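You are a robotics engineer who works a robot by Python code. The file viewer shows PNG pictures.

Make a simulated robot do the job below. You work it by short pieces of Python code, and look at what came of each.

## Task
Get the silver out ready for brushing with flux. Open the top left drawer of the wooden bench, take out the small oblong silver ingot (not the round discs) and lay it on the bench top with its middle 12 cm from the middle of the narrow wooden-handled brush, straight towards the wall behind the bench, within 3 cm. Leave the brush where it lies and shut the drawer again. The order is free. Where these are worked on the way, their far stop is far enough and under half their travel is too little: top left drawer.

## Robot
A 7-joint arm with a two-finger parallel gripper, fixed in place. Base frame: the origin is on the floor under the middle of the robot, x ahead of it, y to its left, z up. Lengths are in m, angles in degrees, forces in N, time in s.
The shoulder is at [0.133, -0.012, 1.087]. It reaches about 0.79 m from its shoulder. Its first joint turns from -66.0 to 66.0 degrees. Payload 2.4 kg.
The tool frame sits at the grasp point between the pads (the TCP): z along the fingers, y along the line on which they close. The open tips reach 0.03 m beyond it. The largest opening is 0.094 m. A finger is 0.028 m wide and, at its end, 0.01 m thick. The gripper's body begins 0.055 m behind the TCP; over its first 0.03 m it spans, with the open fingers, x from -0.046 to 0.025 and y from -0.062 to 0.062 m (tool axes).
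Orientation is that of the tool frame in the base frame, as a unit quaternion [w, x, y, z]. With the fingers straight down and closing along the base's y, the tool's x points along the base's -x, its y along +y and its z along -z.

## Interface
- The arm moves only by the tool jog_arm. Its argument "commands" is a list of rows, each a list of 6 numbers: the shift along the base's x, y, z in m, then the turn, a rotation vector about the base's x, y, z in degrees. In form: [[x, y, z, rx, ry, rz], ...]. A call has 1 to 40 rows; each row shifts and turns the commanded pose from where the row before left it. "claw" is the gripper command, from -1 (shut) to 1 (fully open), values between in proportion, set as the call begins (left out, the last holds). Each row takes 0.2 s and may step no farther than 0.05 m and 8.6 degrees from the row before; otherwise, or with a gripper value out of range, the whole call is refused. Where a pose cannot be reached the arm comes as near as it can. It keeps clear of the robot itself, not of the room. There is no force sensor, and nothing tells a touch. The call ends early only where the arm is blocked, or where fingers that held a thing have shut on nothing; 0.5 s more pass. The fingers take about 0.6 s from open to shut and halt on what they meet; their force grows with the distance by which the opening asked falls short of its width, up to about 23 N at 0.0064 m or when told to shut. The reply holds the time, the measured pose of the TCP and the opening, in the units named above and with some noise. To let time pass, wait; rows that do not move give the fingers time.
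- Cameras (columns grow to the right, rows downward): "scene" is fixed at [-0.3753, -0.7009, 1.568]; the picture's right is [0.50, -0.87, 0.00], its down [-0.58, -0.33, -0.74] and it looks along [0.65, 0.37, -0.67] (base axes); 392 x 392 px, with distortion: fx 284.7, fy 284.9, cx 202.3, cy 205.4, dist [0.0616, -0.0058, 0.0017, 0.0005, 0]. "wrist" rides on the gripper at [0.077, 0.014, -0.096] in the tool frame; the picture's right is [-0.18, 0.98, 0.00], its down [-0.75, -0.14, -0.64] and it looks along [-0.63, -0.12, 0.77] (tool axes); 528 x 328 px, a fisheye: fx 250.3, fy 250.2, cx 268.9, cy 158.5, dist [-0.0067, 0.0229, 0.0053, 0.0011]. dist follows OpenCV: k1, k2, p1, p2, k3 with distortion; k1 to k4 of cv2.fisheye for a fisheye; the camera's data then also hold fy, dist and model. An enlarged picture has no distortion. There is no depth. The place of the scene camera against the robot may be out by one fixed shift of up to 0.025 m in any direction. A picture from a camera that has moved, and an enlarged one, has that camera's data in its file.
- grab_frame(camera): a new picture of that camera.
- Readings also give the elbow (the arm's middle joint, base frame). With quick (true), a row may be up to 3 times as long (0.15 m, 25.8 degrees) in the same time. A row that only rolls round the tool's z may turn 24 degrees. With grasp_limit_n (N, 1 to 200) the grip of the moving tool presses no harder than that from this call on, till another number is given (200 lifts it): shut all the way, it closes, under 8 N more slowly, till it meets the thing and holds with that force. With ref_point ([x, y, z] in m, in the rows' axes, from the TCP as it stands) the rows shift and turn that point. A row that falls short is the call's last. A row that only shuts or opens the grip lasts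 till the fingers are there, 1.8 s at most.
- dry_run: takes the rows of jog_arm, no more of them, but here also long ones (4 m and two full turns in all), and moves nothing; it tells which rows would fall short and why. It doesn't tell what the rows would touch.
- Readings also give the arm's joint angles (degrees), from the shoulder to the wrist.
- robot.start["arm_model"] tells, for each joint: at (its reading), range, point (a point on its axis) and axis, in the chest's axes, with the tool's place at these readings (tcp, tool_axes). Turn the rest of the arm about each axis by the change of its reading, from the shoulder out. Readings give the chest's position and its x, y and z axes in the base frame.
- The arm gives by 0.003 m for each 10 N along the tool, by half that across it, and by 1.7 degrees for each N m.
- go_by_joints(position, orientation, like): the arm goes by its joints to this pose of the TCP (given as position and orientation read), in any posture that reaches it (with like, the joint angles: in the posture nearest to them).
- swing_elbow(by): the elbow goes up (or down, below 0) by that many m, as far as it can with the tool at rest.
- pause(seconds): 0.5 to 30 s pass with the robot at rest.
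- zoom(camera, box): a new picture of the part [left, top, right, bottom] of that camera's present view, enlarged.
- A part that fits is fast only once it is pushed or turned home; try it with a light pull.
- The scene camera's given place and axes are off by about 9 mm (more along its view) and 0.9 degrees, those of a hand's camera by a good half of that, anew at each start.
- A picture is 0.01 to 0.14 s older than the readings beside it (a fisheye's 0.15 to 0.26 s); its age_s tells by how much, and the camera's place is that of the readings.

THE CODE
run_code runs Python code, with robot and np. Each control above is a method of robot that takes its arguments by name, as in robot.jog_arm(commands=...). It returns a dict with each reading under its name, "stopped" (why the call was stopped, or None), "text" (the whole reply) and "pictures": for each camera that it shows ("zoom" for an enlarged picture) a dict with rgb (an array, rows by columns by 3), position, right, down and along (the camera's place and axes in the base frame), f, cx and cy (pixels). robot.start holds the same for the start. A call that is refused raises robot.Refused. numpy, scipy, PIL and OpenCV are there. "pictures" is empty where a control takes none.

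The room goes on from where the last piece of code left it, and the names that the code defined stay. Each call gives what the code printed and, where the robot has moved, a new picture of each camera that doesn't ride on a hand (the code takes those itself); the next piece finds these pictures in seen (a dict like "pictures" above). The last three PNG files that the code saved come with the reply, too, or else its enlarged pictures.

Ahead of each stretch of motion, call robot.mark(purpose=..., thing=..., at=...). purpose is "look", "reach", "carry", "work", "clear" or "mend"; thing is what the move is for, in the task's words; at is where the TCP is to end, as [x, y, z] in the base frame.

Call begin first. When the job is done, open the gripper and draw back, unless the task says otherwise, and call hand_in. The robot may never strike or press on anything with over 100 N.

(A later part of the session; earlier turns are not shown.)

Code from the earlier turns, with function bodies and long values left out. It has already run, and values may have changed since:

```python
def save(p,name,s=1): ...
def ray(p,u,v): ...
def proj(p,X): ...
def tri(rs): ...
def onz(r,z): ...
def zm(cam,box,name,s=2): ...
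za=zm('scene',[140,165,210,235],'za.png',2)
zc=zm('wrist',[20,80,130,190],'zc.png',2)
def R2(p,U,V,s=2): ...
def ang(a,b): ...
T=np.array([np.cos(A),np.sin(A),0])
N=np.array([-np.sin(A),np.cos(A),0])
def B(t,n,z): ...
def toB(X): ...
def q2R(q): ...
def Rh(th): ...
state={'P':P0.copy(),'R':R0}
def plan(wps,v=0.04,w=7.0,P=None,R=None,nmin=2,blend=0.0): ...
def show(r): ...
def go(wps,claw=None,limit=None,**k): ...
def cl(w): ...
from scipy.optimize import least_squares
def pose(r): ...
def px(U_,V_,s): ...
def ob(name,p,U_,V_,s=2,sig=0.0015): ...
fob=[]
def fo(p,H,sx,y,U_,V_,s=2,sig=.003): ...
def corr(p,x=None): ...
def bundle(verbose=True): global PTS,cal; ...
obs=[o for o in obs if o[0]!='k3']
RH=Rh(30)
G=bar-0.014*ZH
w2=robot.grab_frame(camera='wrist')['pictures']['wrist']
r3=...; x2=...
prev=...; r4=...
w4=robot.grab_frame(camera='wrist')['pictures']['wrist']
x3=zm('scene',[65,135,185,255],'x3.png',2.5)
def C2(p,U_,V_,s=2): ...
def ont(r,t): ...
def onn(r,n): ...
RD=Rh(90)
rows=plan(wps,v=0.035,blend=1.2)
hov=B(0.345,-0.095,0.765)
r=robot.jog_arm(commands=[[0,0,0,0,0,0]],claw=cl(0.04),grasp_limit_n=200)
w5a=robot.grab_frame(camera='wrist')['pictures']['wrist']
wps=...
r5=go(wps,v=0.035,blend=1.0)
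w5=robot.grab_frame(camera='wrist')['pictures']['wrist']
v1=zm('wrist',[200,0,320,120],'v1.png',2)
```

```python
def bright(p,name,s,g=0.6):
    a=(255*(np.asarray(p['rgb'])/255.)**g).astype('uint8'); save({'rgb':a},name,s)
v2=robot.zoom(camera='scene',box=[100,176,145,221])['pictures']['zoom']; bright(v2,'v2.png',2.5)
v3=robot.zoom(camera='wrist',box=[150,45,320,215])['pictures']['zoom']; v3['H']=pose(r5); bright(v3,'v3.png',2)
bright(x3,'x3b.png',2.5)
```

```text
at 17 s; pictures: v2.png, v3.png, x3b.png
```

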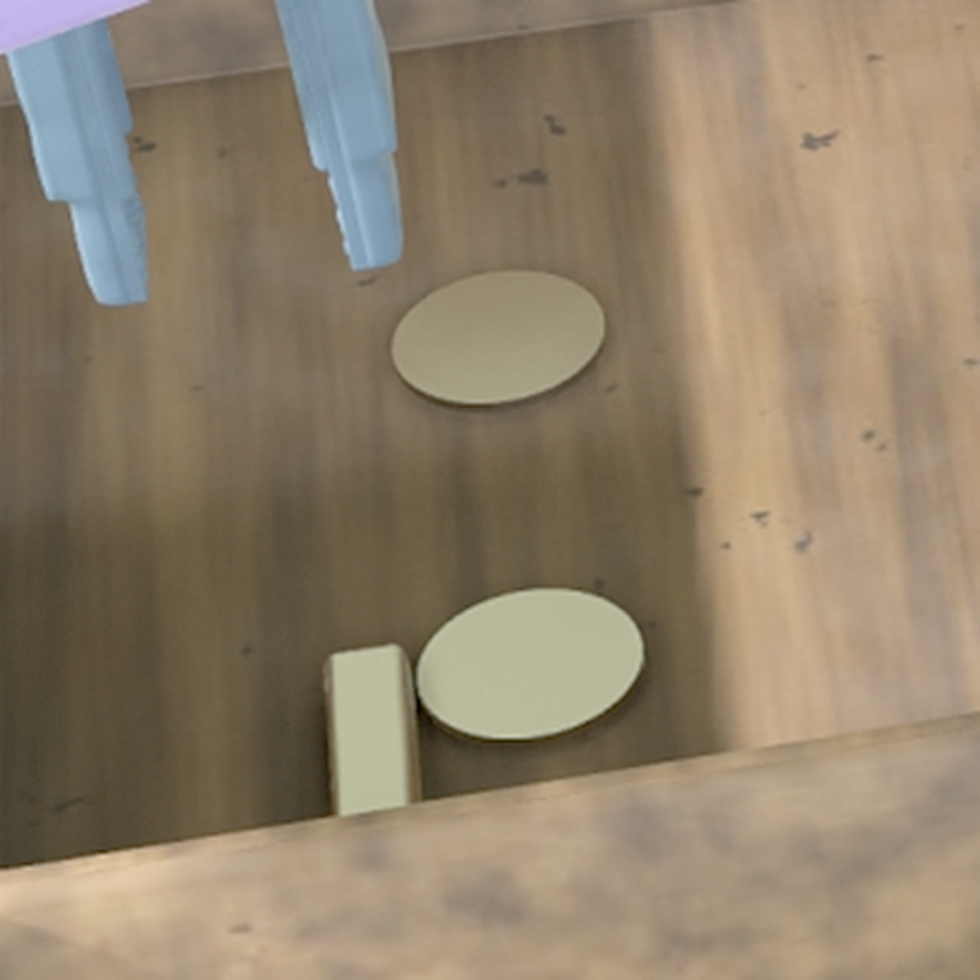

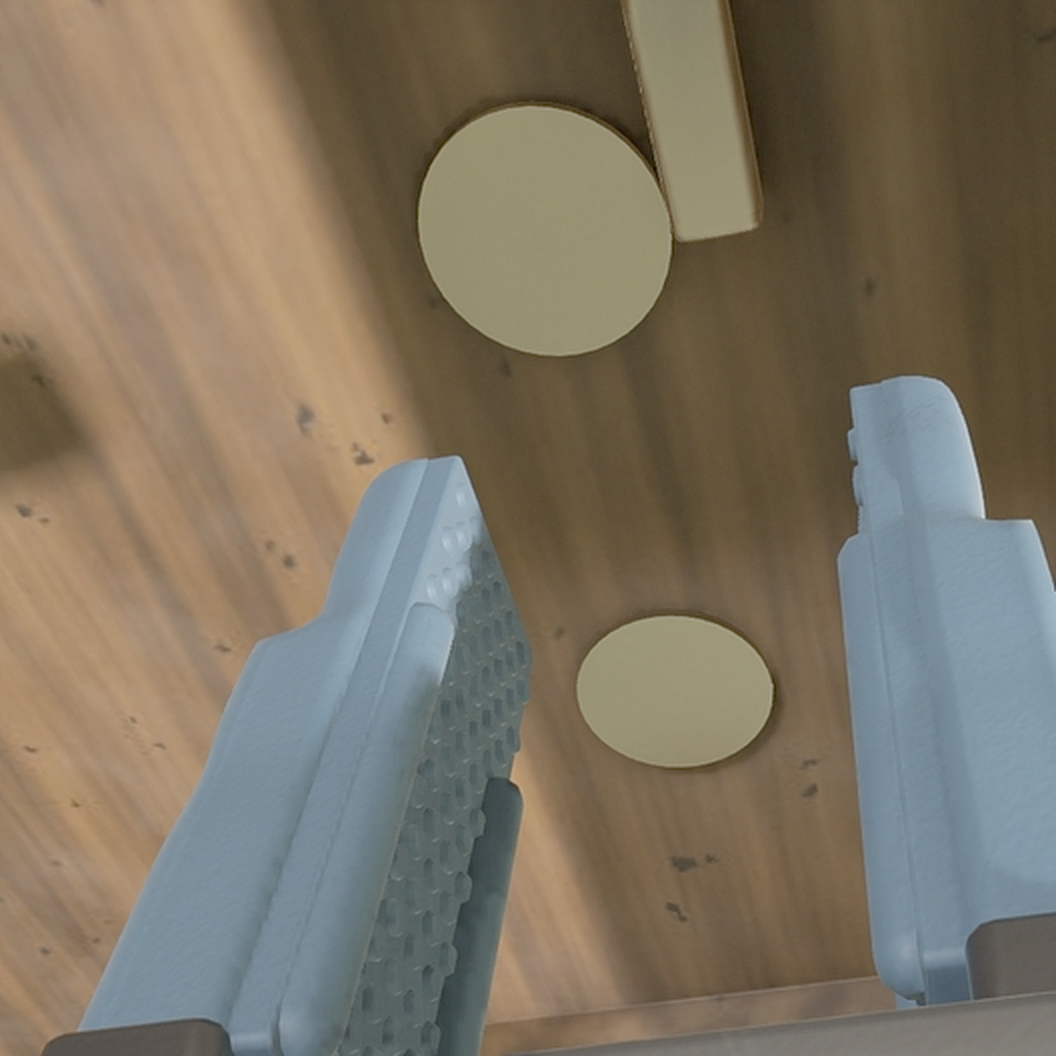

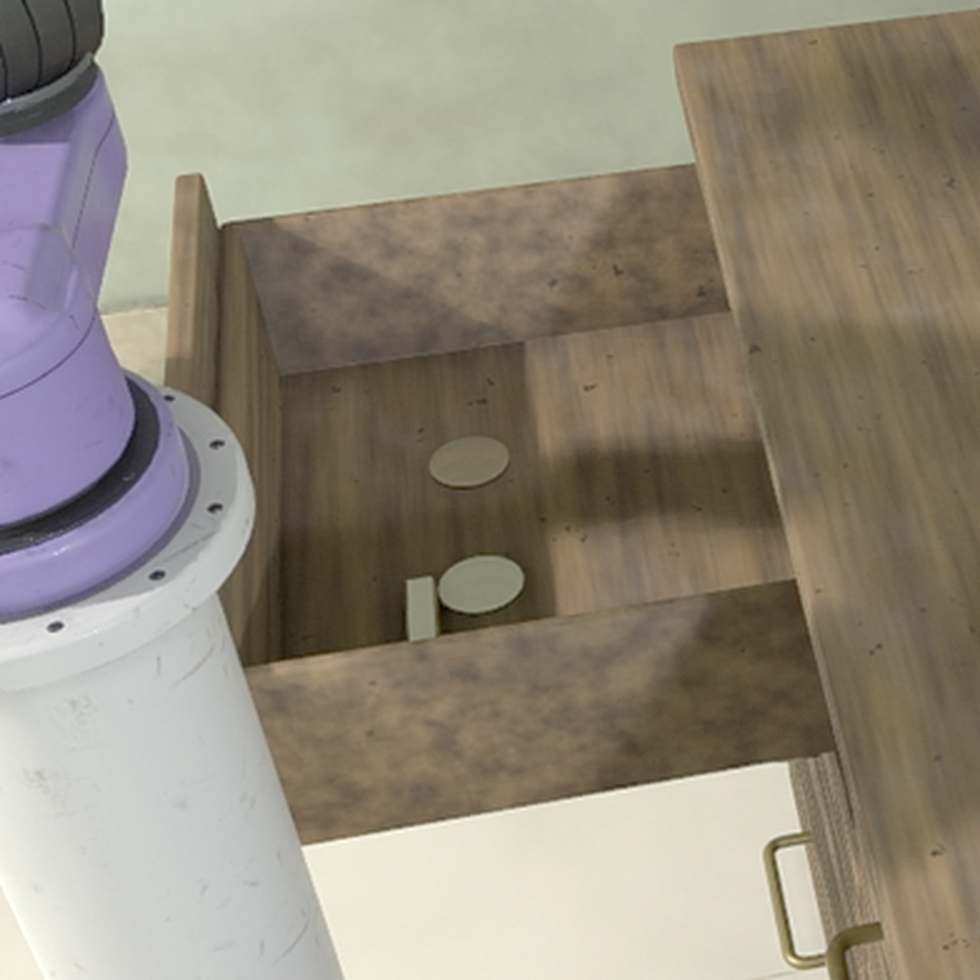

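```python
H5=pose(r5)
def ob2(n,a,b,p=None): ob(n,v2,*a,2.5,.0006); ob(n,v3 if p is None else p,*b)
ob2('m1',(761,518),(362,457));ob2('m2',(804,542),(305,417));ob2('m3',(726,546),(386,418));ob2('m4',(599,583),(505,369));ob2('m5',(247,650),(869,287))
ob2('m6',(868,436),(289,561));ob2('m7',(70,803),(990,438),v1)
ob2('disc1',(531,663),(545,230))
ob2('ing_far',(366,649),(556,701),v1)
fo(v2,H5,1,.0199,147,301,2.5,.0008);fo(v2,H5,1,-.0199,353,269,2.5,.0008)
ob('fn',w2,416,64,sig=.005);ob('k2',w2,613,229,sig=.004);ob('k1',w2,25,219,sig=.004);ob('k7',w2,721,218,sig=.003)
bundle()
zt=PTS['ing_far'][2]
for uv in [(378,80),(503,52),(607,691),(507,708),(368,85),(512,45),(617,670),(320,531),(400,551),(470,610),(498,700)]: print(uv,toB(onz(C2(v1,*uv),zt)))
```

```text
wrist [ 0.0028  0.0079 -0.0017] [-0.1225 -0.6734 -0.2875] scene [ 0.0086  0.0256 -0.0171] [-0.9991 -0.2709  0.4007] [0.0137 0.0301 0.0011]
bend [ 0.2834 -0.4579  0.7854] [0.8, 1.1]
bferr [ 0.1379 -0.4568  0.7916] [0.2, 0.3]
bjoint [ 0.1976 -0.4576  0.7894] [0.5, 0.7]
cf [ 0.4577 -0.2839  0.6407] [0.8, 0.9, 1.2]
cn [ 0.3396 -0.2851  0.6394] [1.1, 0.5, 1.2]
corner [ 0.6492 -0.3028  0.7765] [0.3, 0.3]
d1 [ 0.6224 -0.3194  0.5325] [0.6, 0.3]
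d3 [ 0.6288 -0.3258  0.0726] [0.4, 0.2]
disc1 [ 0.3571 -0.1309  0.5962] [0.7, 0.3]
ff [ 0.4598 -0.3179  0.6394] [0.7, 0.6]
fn [ 0.3393 -0.318   0.6401] [1.4, 1.0, 0.8]
ing_far [ 0.3608 -0.0969  0.6051] [0.1, 0.1]
k1 [ 0.3279 -0.3008  0.7477] [0.8, 0.8, 1.3]
k2 [ 0.4245 -0.3218  0.5796] [0.3, 0.4, 1.0]
k4 [ 0.4968 -0.3201  0.6844] [0.4, 0.6]
k5 [ 0.4995 -0.3203  0.6741] [0.1, 0.2]
k7 [ 0.4471 -0.3213  0.5145] [1.1, 0.6, 2.6]
kb [ 0.1533 -0.5221  0.7803] [0.0, 0.0]
knot [ 0.3044 -0.3043  0.7792] [0.4, 0.3]
m1 [ 0.4008 -0.1861  0.5919] [0.6, 0.3]
m2 [ 0.3889 -0.1947  0.5925] [0.2, 0.1]
m3 [ 0.3924 -0.1774  0.5922] [0.5, 0.2]
m4 [ 0.3857 -0.1481  0.5926] [0.4, 0.2]
m5 [ 0.3818 -0.069   0.5922] [0.2, 0.1]
m6 [ 0.4241 -0.2131  0.5923] [0.6, 0.3]
m7 [ 0.3397 -0.0305  0.5923] [0.5, 0.2]
[0.757  0.1771 0.5419 0.2208 1.2271 0.8021 0.5845 0.5242 0.873  0.5202
 0.8311]
(378, 80) [ 0.2834 -0.1035  0.6051]
(503, 52) [ 0.2834 -0.0882  0.6051]
(607, 691) [ 0.3607 -0.0893  0.6051]
(507, 708) [ 0.3605 -0.1043  0.6051]
(368, 85) [ 0.2837 -0.1048  0.6051]
(512, 45) [ 0.2829 -0.087   0.6051]
(617, 670) [ 0.3579 -0.0873  0.6051]
(320, 531) [ 0.3316 -0.1245  0.6051]
(400, 551) [ 0.3362 -0.1143  0.6051]
(470, 610) [ 0.3457 -0.1065  0.6051]
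(498, 700) [ 0.3591 -0.1053  0.6051]
at 17 s; pictures: none, as the robot has not moved
```

```python
robot.mark(purpose='reach',thing='silver ingot',at=[float(x) for x in B(0.317,-0.096,0.625)])
r6=go([(B(0.317,-0.096,0.70),RD),(B(0.317,-0.096,0.66),RD)],v=0.025,blend=0.7)
H6=pose(r6)
w6=robot.grab_frame(camera='wrist')['pictures']['wrist']; w6['H']=H6; bright(w6,'w6.png',2)
v4=robot.zoom(camera='wrist',box=[150,40,340,230])['pictures']['zoom']; v4['H']=H6; bright(v4,'v4.png',2)
v5=robot.zoom(camera='scene',box=[90,170,160,240])['pictures']['zoom']; bright(v5,'v5.png',2.5)
```

```text
t 18.4 stopped None pos [0.2909 0.1561 0.6595] B [ 0.3159 -0.0959  0.6595] err [-0.0011  0.0001 -0.0005] rerr [ 0.044  -0.1059  0.078 ] w 0.0398 q [45.1, -97.1, 83.6, 96.4, -51.3, -0.1, 58.2] elbow [ 0.289  -0.0991  1.126 ]
at 18 s; pictures: scene, w6.png, v4.png, v5.png
```

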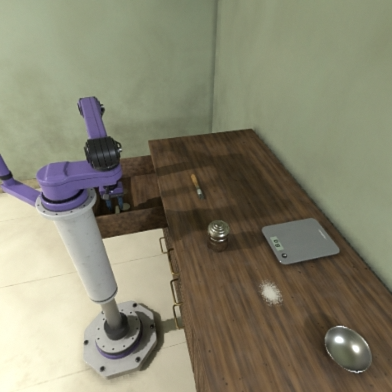

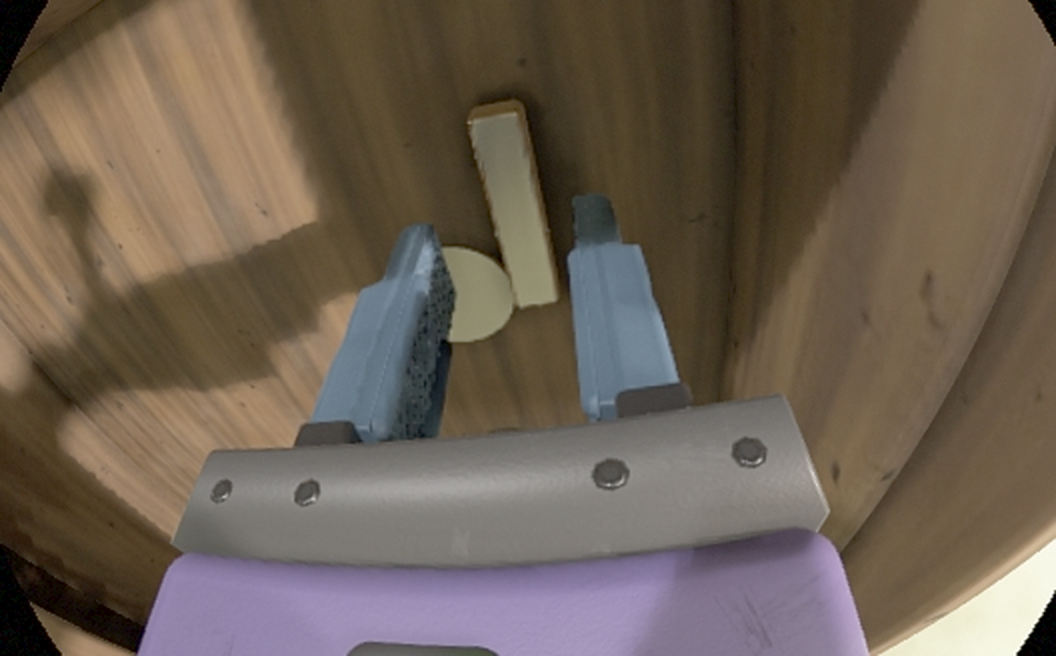

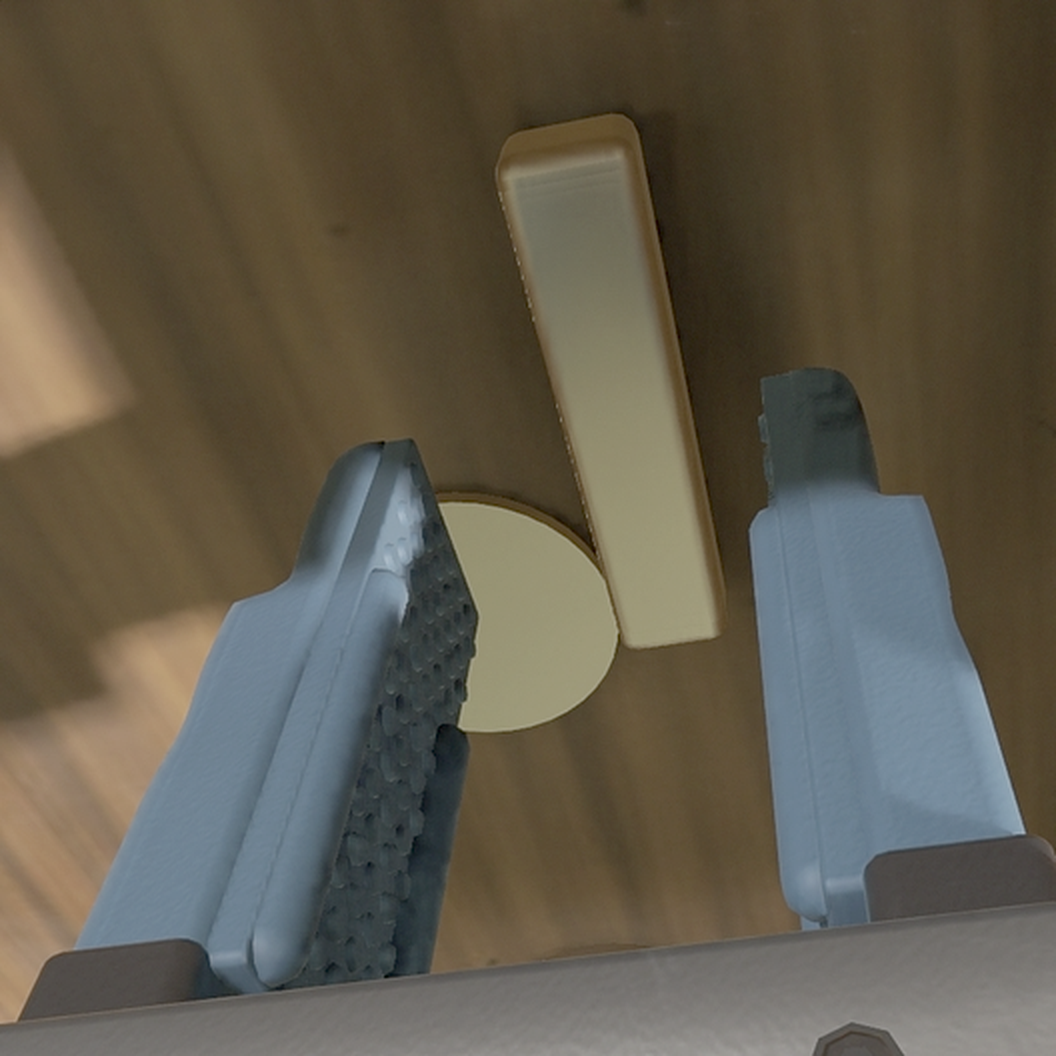

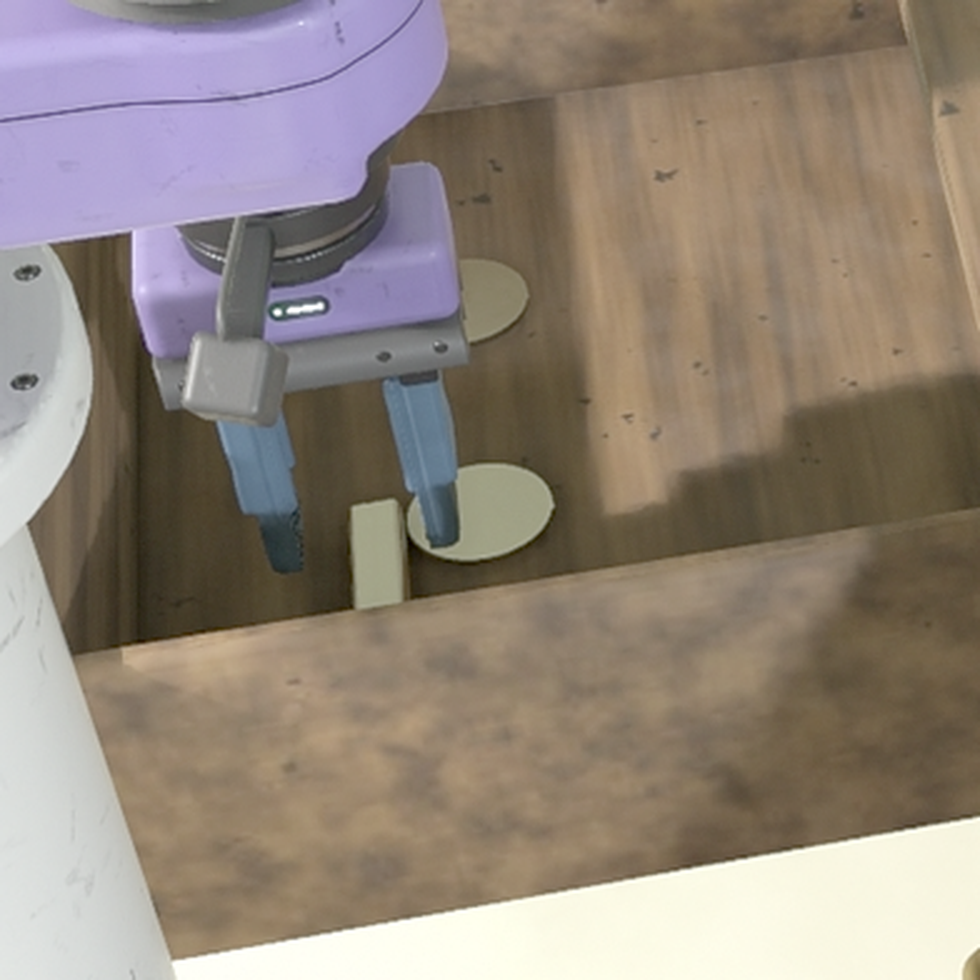

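```python
ob('ing_far',v4,672,643);ob('ing_near',v4,565,156,sig=.002);ob('ing_near',v1,440,66,sig=.002)
ob('m8',v4,337,231);ob('m8',v1,197,182);ob('m7',w6,695,218,sig=.003)
fo(v5,H6,1,.0199,302,570,2.5,.0008);fo(v5,H6,1,-.0199,429,547,2.5,.0008)
bundle()
for uv,z in [((500,160),.602),((635,135),.602),((568,122),.593),((460,502),.596),((540,522),.596)]: print(uv,toB(onz(C2(v4,*uv),z)))
tip=onz(C2(zc,272,425),0.787); tip2=onz(C2(za,690,375),0.787); print('tip',toB(tip),toB(tip2),'mid',toB((tip+PTS['bend'])/2))
rows=plan([(B(0.316,-0.096,0.625),RD),(B(0.316,-0.11,0.80),RD),(B(0.29,-0.22,0.885),RD),(B(0.215,-0.55,0.885),RD),(B(0.195,-0.578,0.812),RD)],v=0.04)
print(robot.dry_run(commands=rows)['text'])
```

```text
wrist [ 0.0029  0.0077 -0.0027] [-0.3447 -0.7293 -0.0899] scene [ 0.0027  0.0209 -0.0194] [-0.7994 -0.4145  0.3265] [0.0136 0.0297 0.0012]
bend [ 0.2827 -0.4586  0.7842] [1.0, 1.3]
bferr [ 0.1365 -0.4573  0.7899] [0.0, 0.0]
bjoint [ 0.1965 -0.4582  0.7878] [0.3, 0.4]
cf [ 0.4584 -0.2839  0.6404] [0.8, 1.0, 1.3]
cn [ 0.3399 -0.2849  0.6386] [0.9, 0.4, 0.9]
corner [ 0.6497 -0.3034  0.7773] [0.3, 0.3]
d1 [ 0.6238 -0.3194  0.5326] [0.8, 0.4]
d3 [ 0.6323 -0.3253  0.0694] [0.0, 0.0]
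disc1 [ 0.3575 -0.1307  0.5954] [0.4, 0.2]
ff [ 0.4604 -0.3176  0.6393] [0.8, 0.7]
fn [ 0.3394 -0.3172  0.6401] [1.1, 1.5, 0.8]
ing_far [ 0.3624 -0.0959  0.6018] [1.3, 2.4, 1.6]
ing_near [ 0.2845 -0.0955  0.594 ] [0.7, 1.2]
k1 [ 0.3276 -0.3001  0.7477] [0.7, 0.6, 1.3]
k2 [ 0.4252 -0.3213  0.5793] [0.4, 0.6, 1.3]
k4 [ 0.4973 -0.32    0.6846] [0.3, 0.6]
k5 [ 0.5    -0.3202  0.6743] [0.1, 0.2]
k7 [ 0.4481 -0.3208  0.5139] [1.2, 0.6, 2.7]
kb [ 0.1518 -0.5226  0.7784] [0.4, 0.3]
knot [ 0.3042 -0.3044  0.778 ] [0.7, 0.5]
m1 [ 0.401  -0.1861  0.5916] [0.8, 0.4]
m2 [ 0.389  -0.1947  0.5921] [0.4, 0.2]
m3 [ 0.3926 -0.1773  0.5918] [0.7, 0.4]
m4 [ 0.3861 -0.148   0.5921] [0.6, 0.3]
m5 [ 0.3829 -0.0685  0.591 ] [0.0, 0.0]
m6 [ 0.4241 -0.2131  0.5922] [0.7, 0.4]
m7 [ 0.3406 -0.0291  0.5904] [0.6, 1.1, 3.4]
m8 [ 0.2917 -0.1317  0.5836] [0.3, 0.5]
[0.7469 0.4341 0.9394 0.1762 0.9093 1.1383 0.9648 0.3701 0.9856 1.4079
 1.6265 0.1957 1.0833]
(500, 160) [ 0.2812 -0.1023  0.602 ]
(635, 135) [ 0.2814 -0.0851  0.602 ]
(568, 122) [ 0.2808 -0.094   0.593 ]
(460, 502) [ 0.3322 -0.1239  0.596 ]
(540, 522) [ 0.3382 -0.1124  0.596 ]
tip [ 0.1122 -0.4561  0.787 ] [ 0.1093 -0.4554  0.787 ] mid [ 0.1975 -0.4573  0.7856]
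every row is in reach
at 18 s; pictures: scene
```

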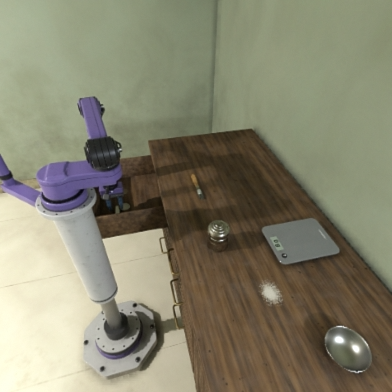

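```python
def bundle2():
    global cal,PTS,DH
    names=sorted(set(o[0] for o in obs))
    keys=sorted(set([tuple(o[1]['H'][0]) for o in obs if 'H' in o[1]]+[tuple(f[1][0]) for f in fob]))
    rays=[ray(o[1],*o[2]) for o in obs]; frays=[ray(f[0],*f[4]) for f in fob]
    X0=[tri([r for r,o in zip(rays,obs) if o[0]==n])[0] for n in names]
    k0=15+6*len(keys)
    x0=np.r_[np.zeros(12),0.0135,0.03,0,np.zeros(6*len(keys)),np.ravel(X0)]
    def dh(x,H): i=15+6*keys.index(tuple(H[0])); return x[i:i+3],x[i+3:i+6]
    def cr(p,r,x):
        o,d=r
        if 'H' in p:
            M=p['H'][1].as_matrix(); a,b=dh(x,p['H'])
            o=o+M@x[0:3]; o=o+a+np.cross(b,o-p['H'][0]); d=d+np.cross(M@x[3:6]+b,d)
        else: o=o+x[6:9]; d=d+np.cross(x[9:12],d)
        return o,d/np.linalg.norm(d)
    def res(x):
        out=list(x[0:3]/.004)+list(x[3:6]/.007)+list(x[6:9]/.015)+list(x[9:12]/.012)+[(x[12]-.0135)/.001,(x[13]-.03)/.001,x[14]/.001]
        out+=list(x[15:k0]/np.tile([.0007]*3+[.003]*3,len(keys)))
        for (n,p,uv,sig),r in zip(obs,rays):
            X=x[k0+3*names.index(n):][:3]; o,d=cr(p,r,x); e=(X-o)/np.linalg.norm(X-o); out+=list((e-d)/sig)
        for (p,H,sx,y,uv,sig),r in zip(fob,frays):
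            a,b=dh(x,H); l=H[1].apply([sx*x[12],y+np.sign(y)*x[14],x[13]]); X=H[0]+a+l+np.cross(b,l)
            o,d=cr(p,r,x); e=(X-o)/np.linalg.norm(X-o); out+=list((e-d)/sig)
        return np.array(out)
    s=least_squares(res,x0,loss='soft_l1',f_scale=1.5,x_scale=0.01,max_nfev=25)
    cal=s.x[:15]; PTS={n:s.x[k0+3*i:][:3] for i,n in enumerate(names)}
    e=np.linalg.norm(s.fun[k0:].reshape(-1,3),axis=1)
    print('wrist',cal[:3],np.degrees(cal[3:6]),'scene',cal[6:9],np.degrees(cal[9:12]),cal[12:])
    for i,k in enumerate(keys): print(np.array(k),s.x[15+6*i:][:3],np.degrees(s.x[18+6*i:][:3]))
    for n in names: print(n,toB(PTS[n]),[round(float(e[i]),1) for i,o in enumerate(obs) if o[0]==n])
    print(e[len(obs):])
bundle2()
```

```text
wrist [ 0.0023  0.0079 -0.0019] [-0.1865 -0.5549 -0.1072] scene [ 0.0069  0.0159 -0.0127] [-0.852  -0.1546  0.5369] [0.0136 0.03   0.0011]
[0.2909 0.1561 0.6595] [0.0004 0.     0.0001] [ 0.0052 -0.0453 -0.0761]
[0.311  0.1763 0.7642] [-0.0011  0.0002 -0.0003] [0.0501 0.0991 0.0288]
[0.4028 0.1481 0.7152] [ 0.0002 -0.0004 -0.0003] [-0.0424 -0.0275 -0.0572]
[0.4032 0.2155 1.0145] [ 0.0005 -0.0002  0.0003] [-0.0818 -0.1202  0.0749]
[0.4752 0.0888 0.6475] [-0.0003  0.0003  0.0002] [0.041  0.0344 0.03  ]
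bend [ 0.2826 -0.46    0.7845] [0.9, 1.1]
bferr [ 0.1363 -0.4593  0.7906] [0.1, 0.1]
bjoint [ 0.1964 -0.4599  0.7884] [0.4, 0.6]
cf [ 0.4574 -0.2847  0.6405] [0.7, 0.5, 0.5]
cn [ 0.3393 -0.286   0.6387] [0.7, 0.8, 0.8]
corner [ 0.6482 -0.3031  0.7777] [0.1, 0.1]
d1 [ 0.6222 -0.3206  0.5327] [0.4, 0.2]
d3 [ 0.6279 -0.3264  0.0753] [0.3, 0.2]
disc1 [ 0.3564 -0.1299  0.5948] [0.9, 0.4]
ff [ 0.4597 -0.3191  0.6391] [0.8, 0.7]
fn [ 0.3392 -0.3188  0.6398] [1.4, 0.7, 0.7]
ing_far [ 0.3603 -0.0957  0.6037] [0.2, 0.5, 0.4]
ing_near [ 0.2828 -0.0948  0.6008] [0.0, 0.1]
k1 [ 0.3275 -0.3012  0.7477] [0.1, 0.3, 0.2]
k2 [ 0.4244 -0.3224  0.5796] [0.3, 0.2, 0.4]
k4 [ 0.4966 -0.3214  0.6843] [0.2, 0.4]
k5 [ 0.4993 -0.3216  0.674 ] [0.0, 0.0]
k7 [ 0.447  -0.322   0.5144] [0.9, 0.4, 1.1]
kb [ 0.1516 -0.5247  0.7792] [0.2, 0.1]
knot [ 0.304  -0.3056  0.7785] [0.3, 0.2]
m1 [ 0.4    -0.1854  0.5906] [0.2, 0.1]
m2 [ 0.3881 -0.194   0.591 ] [0.3, 0.2]
m3 [ 0.3916 -0.1766  0.5908] [0.1, 0.0]
m4 [ 0.385  -0.1472  0.5914] [0.1, 0.0]
m5 [ 0.3813 -0.0678  0.591 ] [0.1, 0.1]
m6 [ 0.4233 -0.2125  0.591 ] [0.1, 0.0]
m7 [ 0.3394 -0.0288  0.5903] [0.6, 0.6, 0.8]
m8 [ 0.2899 -0.1298  0.5901] [0.1, 0.1]
[0.6893 0.2465 1.0987 0.1224 0.7811 0.6565 0.6328 0.2841 0.6154 0.7338
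 0.4631 0.9324 1.0072]
at 18 s; pictures: none, as the robot has not moved
```

```python
GI=B(0.3165,-0.095,0.6235)
robot.mark(purpose='reach',thing='silver ingot',at=[float(x) for x in GI])
r=go([(GI,RD)],v=0.015)
r7=robot.jog_arm(commands=[[0,0,0,0,0,0]],claw=-1); show(r7)
w7=robot.grab_frame(camera='wrist')['pictures']['wrist']; w7['H']=pose(r7); bright(w7,'w7.png',2)
v6=robot.zoom(camera='wrist',box=[170,60,330,220])['pictures']['zoom']; v6['H']=pose(r7); bright(v6,'v6.png',2)
```

```text
t 19.6 stopped None pos [0.2892 0.1576 0.6234] B [ 0.3158 -0.0936  0.6234] err [-0.0007  0.0014 -0.0001] rerr [0.1058 0.0439 0.1838] w 0.0398 q [44.5, -96.7, 90.6, 89.4, -50.7, -0.1, 57.6] elbow [ 0.2888 -0.097   1.091 ]
t 20.3 stopped None pos [0.2892 0.1577 0.6234] B [ 0.3158 -0.0935  0.6234] err [-0.0007  0.0015 -0.0001] rerr [0.     0.     0.1838] w 0.0177 q [44.4, -96.6, 90.6, 89.4, -50.7, 0.0, 57.6] elbow [ 0.2888 -0.097   1.091 ]
at 20 s; pictures: scene, w7.png, v6.png
```

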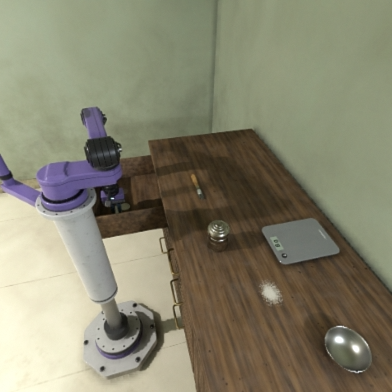

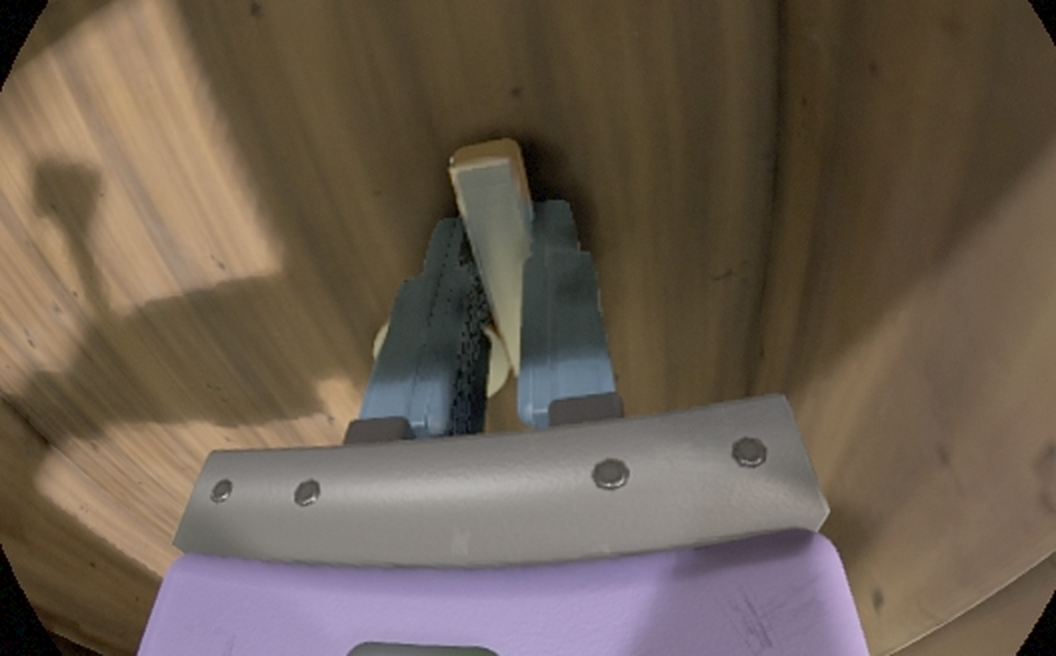

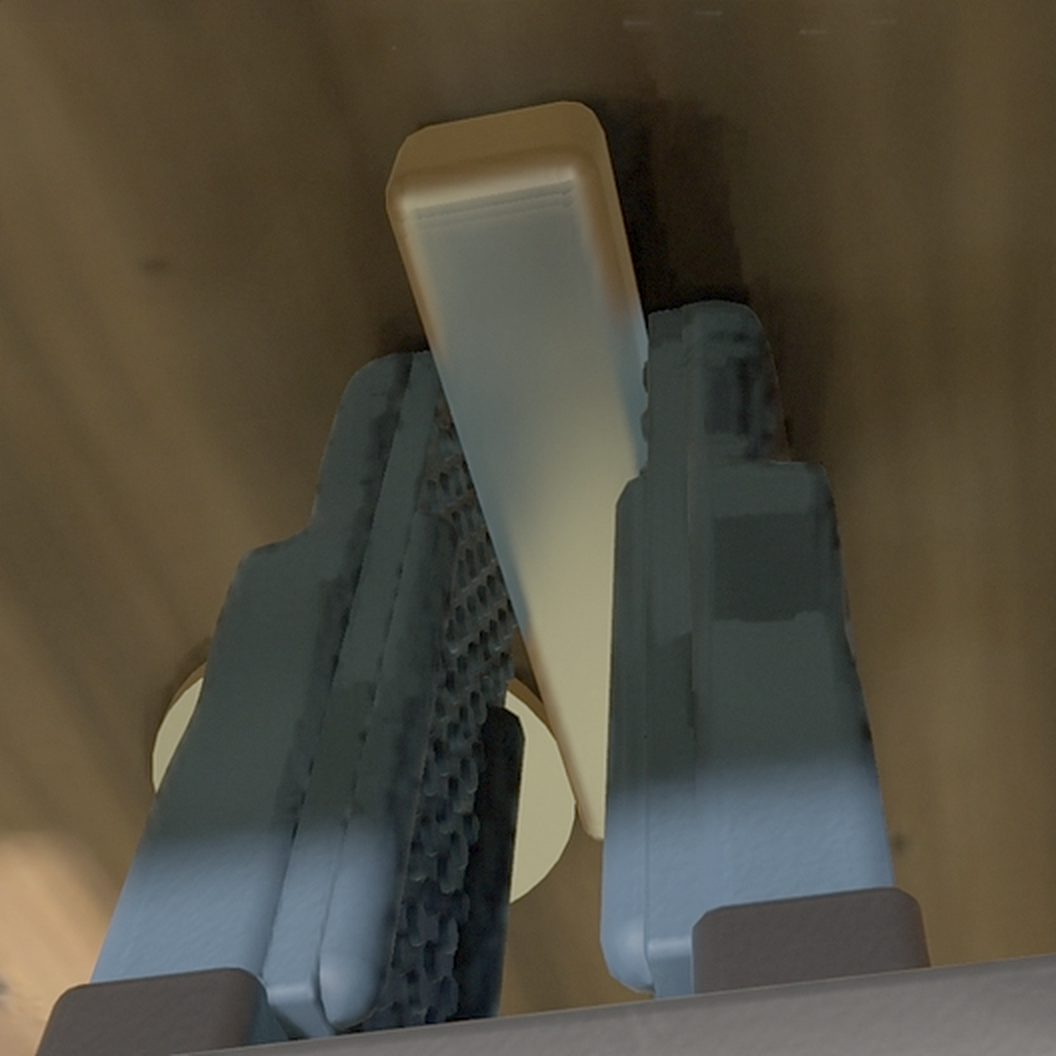

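```python
PL=B(0.192,-0.579,0.811)
robot.mark(purpose='carry',thing='silver ingot',at=[float(x) for x in PL])
wps=[(B(0.3165,-0.097,0.70),RD),(B(0.312,-0.125,0.81),RD),(B(0.29,-0.23,0.885),RD),(B(0.205,-0.53,0.885),RD),(B(0.192,-0.579,0.86),RD),(B(0.192,-0.579,0.835),RD)]
r8=go(wps,v=0.03,blend=1.2)
H8=pose(r8)
w8=robot.grab_frame(camera='wrist')['pictures']['wrist']; w8['H']=H8; bright(w8,'w8.png',2,0.8)
u1=robot.zoom(camera='wrist',box=[290,0,490,200])['pictures']['zoom']; u1['H']=H8; bright(u1,'u1.png',2,0.8)
u2=robot.zoom(camera='scene',box=[175,145,245,215])['pictures']['zoom']; bright(u2,'u2.png',2.5,0.8)
```

```text
t 27.2 stopped None pos [ 0.5467 -0.273   0.835 ] B [ 0.1925 -0.58    0.835 ] err [ 0.0005 -0.001   0.    ] rerr [-0.1059 -0.044   0.078 ] w 0.0177 q [39.9, -17.1, 66.9, 69.7, -0.1, 43.5, -67.8] elbow [ 0.115  -0.3925  1.2078]
at 27 s; pictures: scene, w8.png, u1.png, u2.png
```

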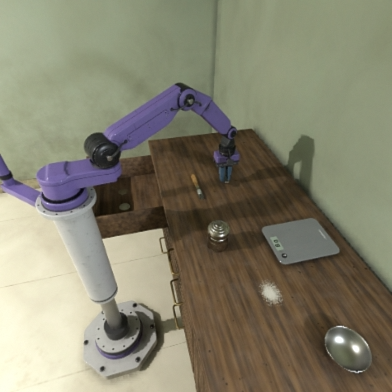

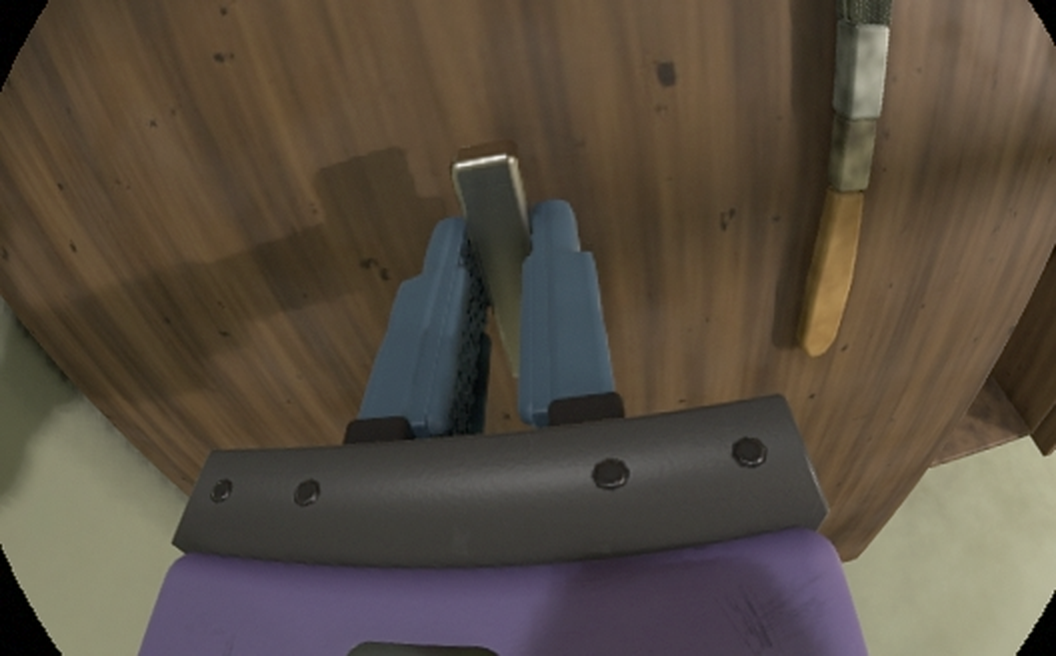

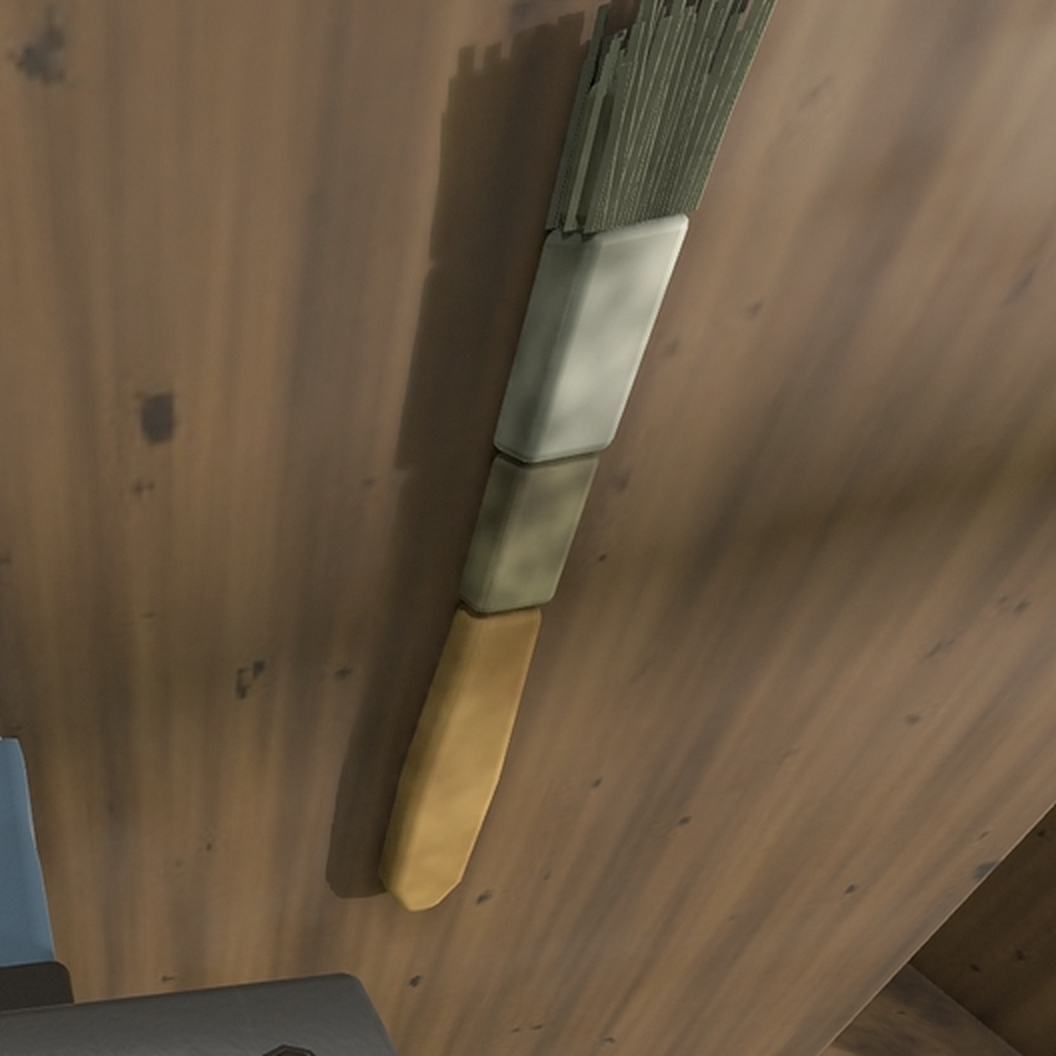

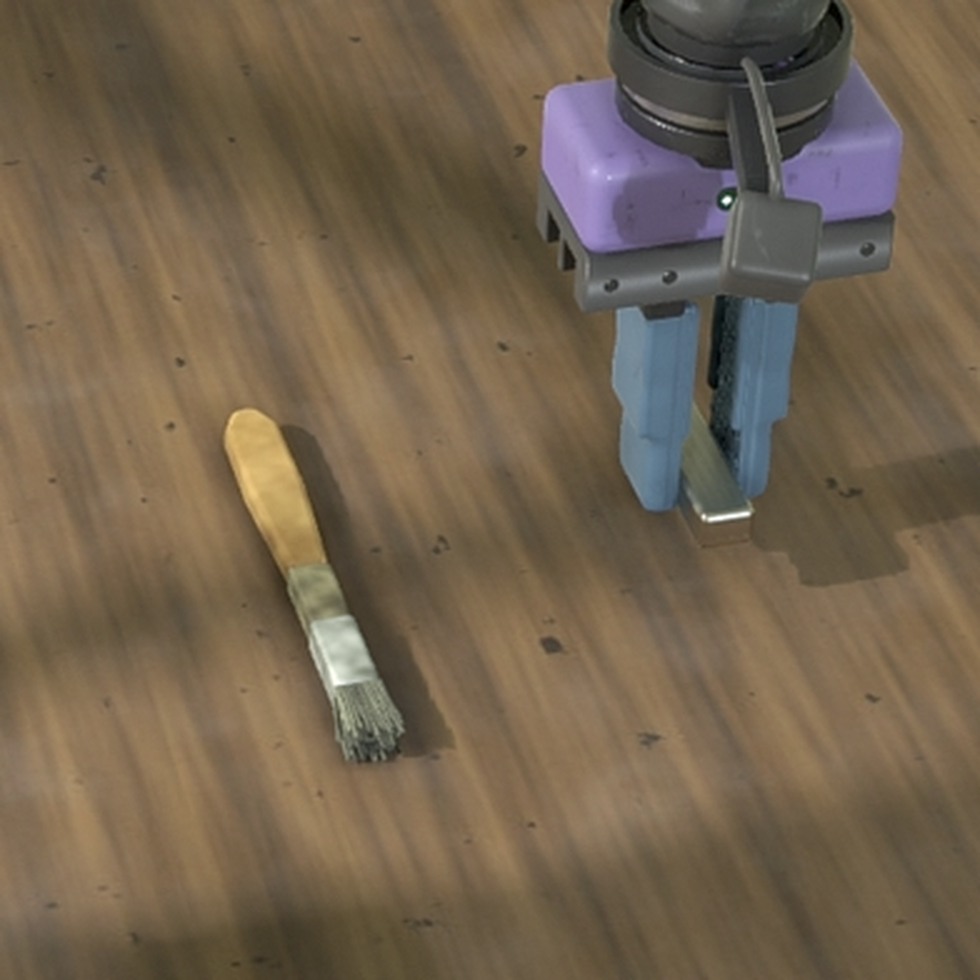

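```python
ob('kb',u1,157,418);ob('kb',u2,551,645,2.5,.0006)
ob('b1',u1,40,60,sig=.003);ob('b1',u2,649,739,2.5,.0006);ob('b1',zc,293,578)
ob('b2',u1,484,897);ob('b2',u2,170,426,2.5,.0006);ob('b2',zc,931,622)
ob('b3',u1,415,982);ob('b3',u2,180,361,2.5,.0006);ob('b3',zc,1025,683)
ob('b4',w8,384,273,sig=.003);ob('b4',u2,832,484,2.5,.0006)
ob('bjoint',u1,512,611,sig=.003);ob('bferr',u1,640,224,sig=.003)
bundle2()
print(toB(onz(C2(u1,690,5),0.79)),toB(onz(C2(u1,425,909),0.786)))
```

```text
wrist [ 0.0026  0.0078 -0.0024] [-0.2723 -0.5876 -0.0939] scene [ 0.0072  0.0129 -0.0141] [-0.7141 -0.1574  0.5853] [0.0136 0.0298 0.0012]
[0.2909 0.1561 0.6595] [0.0003 0.0001 0.0001] [ 0.0073 -0.0402 -0.0735]
[0.311  0.1763 0.7642] [-0.0011  0.0002 -0.0003] [0.0407 0.0981 0.0287]
[0.4028 0.1481 0.7152] [ 0.0003 -0.0004  0.    ] [-0.0405 -0.0495 -0.0495]
[0.4032 0.2155 1.0145] [ 0.0005 -0.0004  0.0002] [-0.0992 -0.0628  0.1134]
[0.4752 0.0888 0.6475] [-0.0002  0.0004  0.0005] [0.0488 0.0385 0.0353]
[ 0.5467 -0.273   0.835 ] [-0.0001  0.0001  0.0003] [ 0.0611  0.0084 -0.0268]
b1 [ 0.1028 -0.5411  0.7785] [0.2, 0.2, 0.4]
b2 [ 0.2891 -0.4366  0.7788] [0.2, 0.2, 0.3]
b3 [ 0.3236 -0.4479  0.779 ] [0.2, 0.3, 0.1]
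b4 [ 0.2061 -0.6355  0.7803] [0.1, 0.1]
bend [ 0.2825 -0.4603  0.7842] [0.9, 1.1]
bferr [ 0.136  -0.4596  0.7902] [0.1, 0.1, 0.0]
bjoint [ 0.196  -0.4598  0.7885] [0.5, 0.7, 0.2]
cf [ 0.4575 -0.2843  0.6408] [0.8, 0.6, 0.6]
cn [ 0.3393 -0.2858  0.6388] [0.6, 0.7, 0.7]
corner [ 0.6483 -0.3028  0.7781] [0.2, 0.2]
d1 [ 0.6222 -0.3199  0.5333] [0.5, 0.3]
d3 [ 0.6268 -0.3237  0.0813] [0.4, 0.2]
disc1 [ 0.3563 -0.1297  0.5952] [0.9, 0.4]
ff [ 0.4597 -0.3185  0.6395] [0.8, 0.7]
fn [ 0.3393 -0.3184  0.6402] [1.3, 0.8, 0.6]
ing_far [ 0.3602 -0.0955  0.6042] [0.1, 0.5, 0.4]
ing_near [ 0.2827 -0.0945  0.6012] [0.0, 0.1]
k1 [ 0.3274 -0.3009  0.748 ] [0.1, 0.1, 0.1]
k2 [ 0.4244 -0.3219  0.5799] [0.3, 0.2, 0.5]
k4 [ 0.4966 -0.3209  0.6848] [0.2, 0.4]
k5 [ 0.4993 -0.3211  0.6744] [0.0, 0.0]
k7 [ 0.4471 -0.3214  0.5148] [0.9, 0.4, 1.1]
kb [ 0.1515 -0.5252  0.7787] [0.1, 0.3, 0.0, 0.1]
knot [ 0.3039 -0.3057  0.7783] [0.4, 0.3]
m1 [ 0.3998 -0.1851  0.5911] [0.2, 0.1]
m2 [ 0.3879 -0.1938  0.5915] [0.3, 0.2]
m3 [ 0.3914 -0.1763  0.5913] [0.1, 0.1]
m4 [ 0.3848 -0.1469  0.5919] [0.1, 0.1]
m5 [ 0.3812 -0.0676  0.5915] [0.1, 0.0]
m6 [ 0.423  -0.2122  0.5915] [0.0, 0.0]
m7 [ 0.3393 -0.0285  0.5908] [0.5, 0.6, 0.8]
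m8 [ 0.2897 -0.1296  0.5905] [0.1, 0.1]
[0.7285 0.2827 1.0502 0.0723 0.7034 0.7669 0.7334 0.3103 0.7491 0.7291
 0.5412 0.8978 1.1062]
[ 0.1135 -0.4621  0.79  ] [ 0.2818 -0.4571  0.786 ]
at 27 s; pictures: none, as the robot has not moved
```

```python
PL=B(0.192,-0.579,0.8112)
robot.mark(purpose='carry',thing='silver ingot',at=[float(x) for x in PL])
r=go([(PL,RD)],v=0.01)
robot.mark(purpose='clear',thing='silver ingot',at=[float(x) for x in PL])
r9=robot.jog_arm(commands=[[0,0,0,0,0,0]],claw=cl(0.036)); show(r9)
w9=robot.grab_frame(camera='wrist')['pictures']['wrist']; w9['H']=pose(r9); bright(w9,'w9.png',2,0.8)
x4=zm('scene',[65,135,185,255],'x4.png',2.5)
for d in (0.340,0.343,0.346,0.349): print(d,(proj(corr(w5a),[PTS[k]+d*N for k in ('fn','cn','cf','ff')])*2+.5).ravel())
wps=[(B(0.192,-0.579,0.87),RD),(B(0.22,-0.49,0.905),RD),(B(0.33,-0.20,0.885),Rh(78)),(B(0.385,0.04,0.84),Rh(55)),(B(0.398,0.135,0.75),Rh(36)),(B(0.398,0.13,0.682),RH)]
rows=plan(wps,v=0.04,blend=1.0); print(len(rows)); print(robot.dry_run(commands=rows+[list(map(float,B(0,-0.06,-0.035)))+[0,0,0],list(map(float,B(0,-0.35,0)))+[0,0,0]])['text'])
```

```text
t 28.3 stopped None pos [ 0.5457 -0.2735  0.8117] B [ 0.1915 -0.5796  0.8117] err [-0.0005 -0.0006  0.0005] rerr [0.    0.    0.078] w 0.0177 q [39.6, -16.6, 70.3, 68.1, 0.0, 41.6, -68.0] elbow [ 0.1188 -0.3943  1.1933]
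t 28.9 stopped None pos [ 0.5458 -0.2735  0.8118] B [ 0.1915 -0.5797  0.8118] err [-0.0005 -0.0007  0.0006] rerr [0.    0.    0.078] w 0.0357 q [39.6, -16.7, 70.3, 68.1, 0.0, 41.6, -68.0] elbow [ 0.1188 -0.3943  1.1933]
0.34 [395.5017  59.446  430.2454  63.1118 517.3908 375.7444 484.9718 332.8786]
0.343 [397.7949  59.8256 433.7724  63.7183 521.0238 380.2373 487.8259 336.44  ]
0.346 [400.1679  60.2216 437.4473  64.3581 524.7367 384.8213 490.7412 340.0732]
0.349 [402.6248  60.6349 441.279   65.0336 528.5313 389.4979 493.7193 343.7796]
24
every row is in reach
at 29 s; pictures: scene, w9.png, x4.png
```

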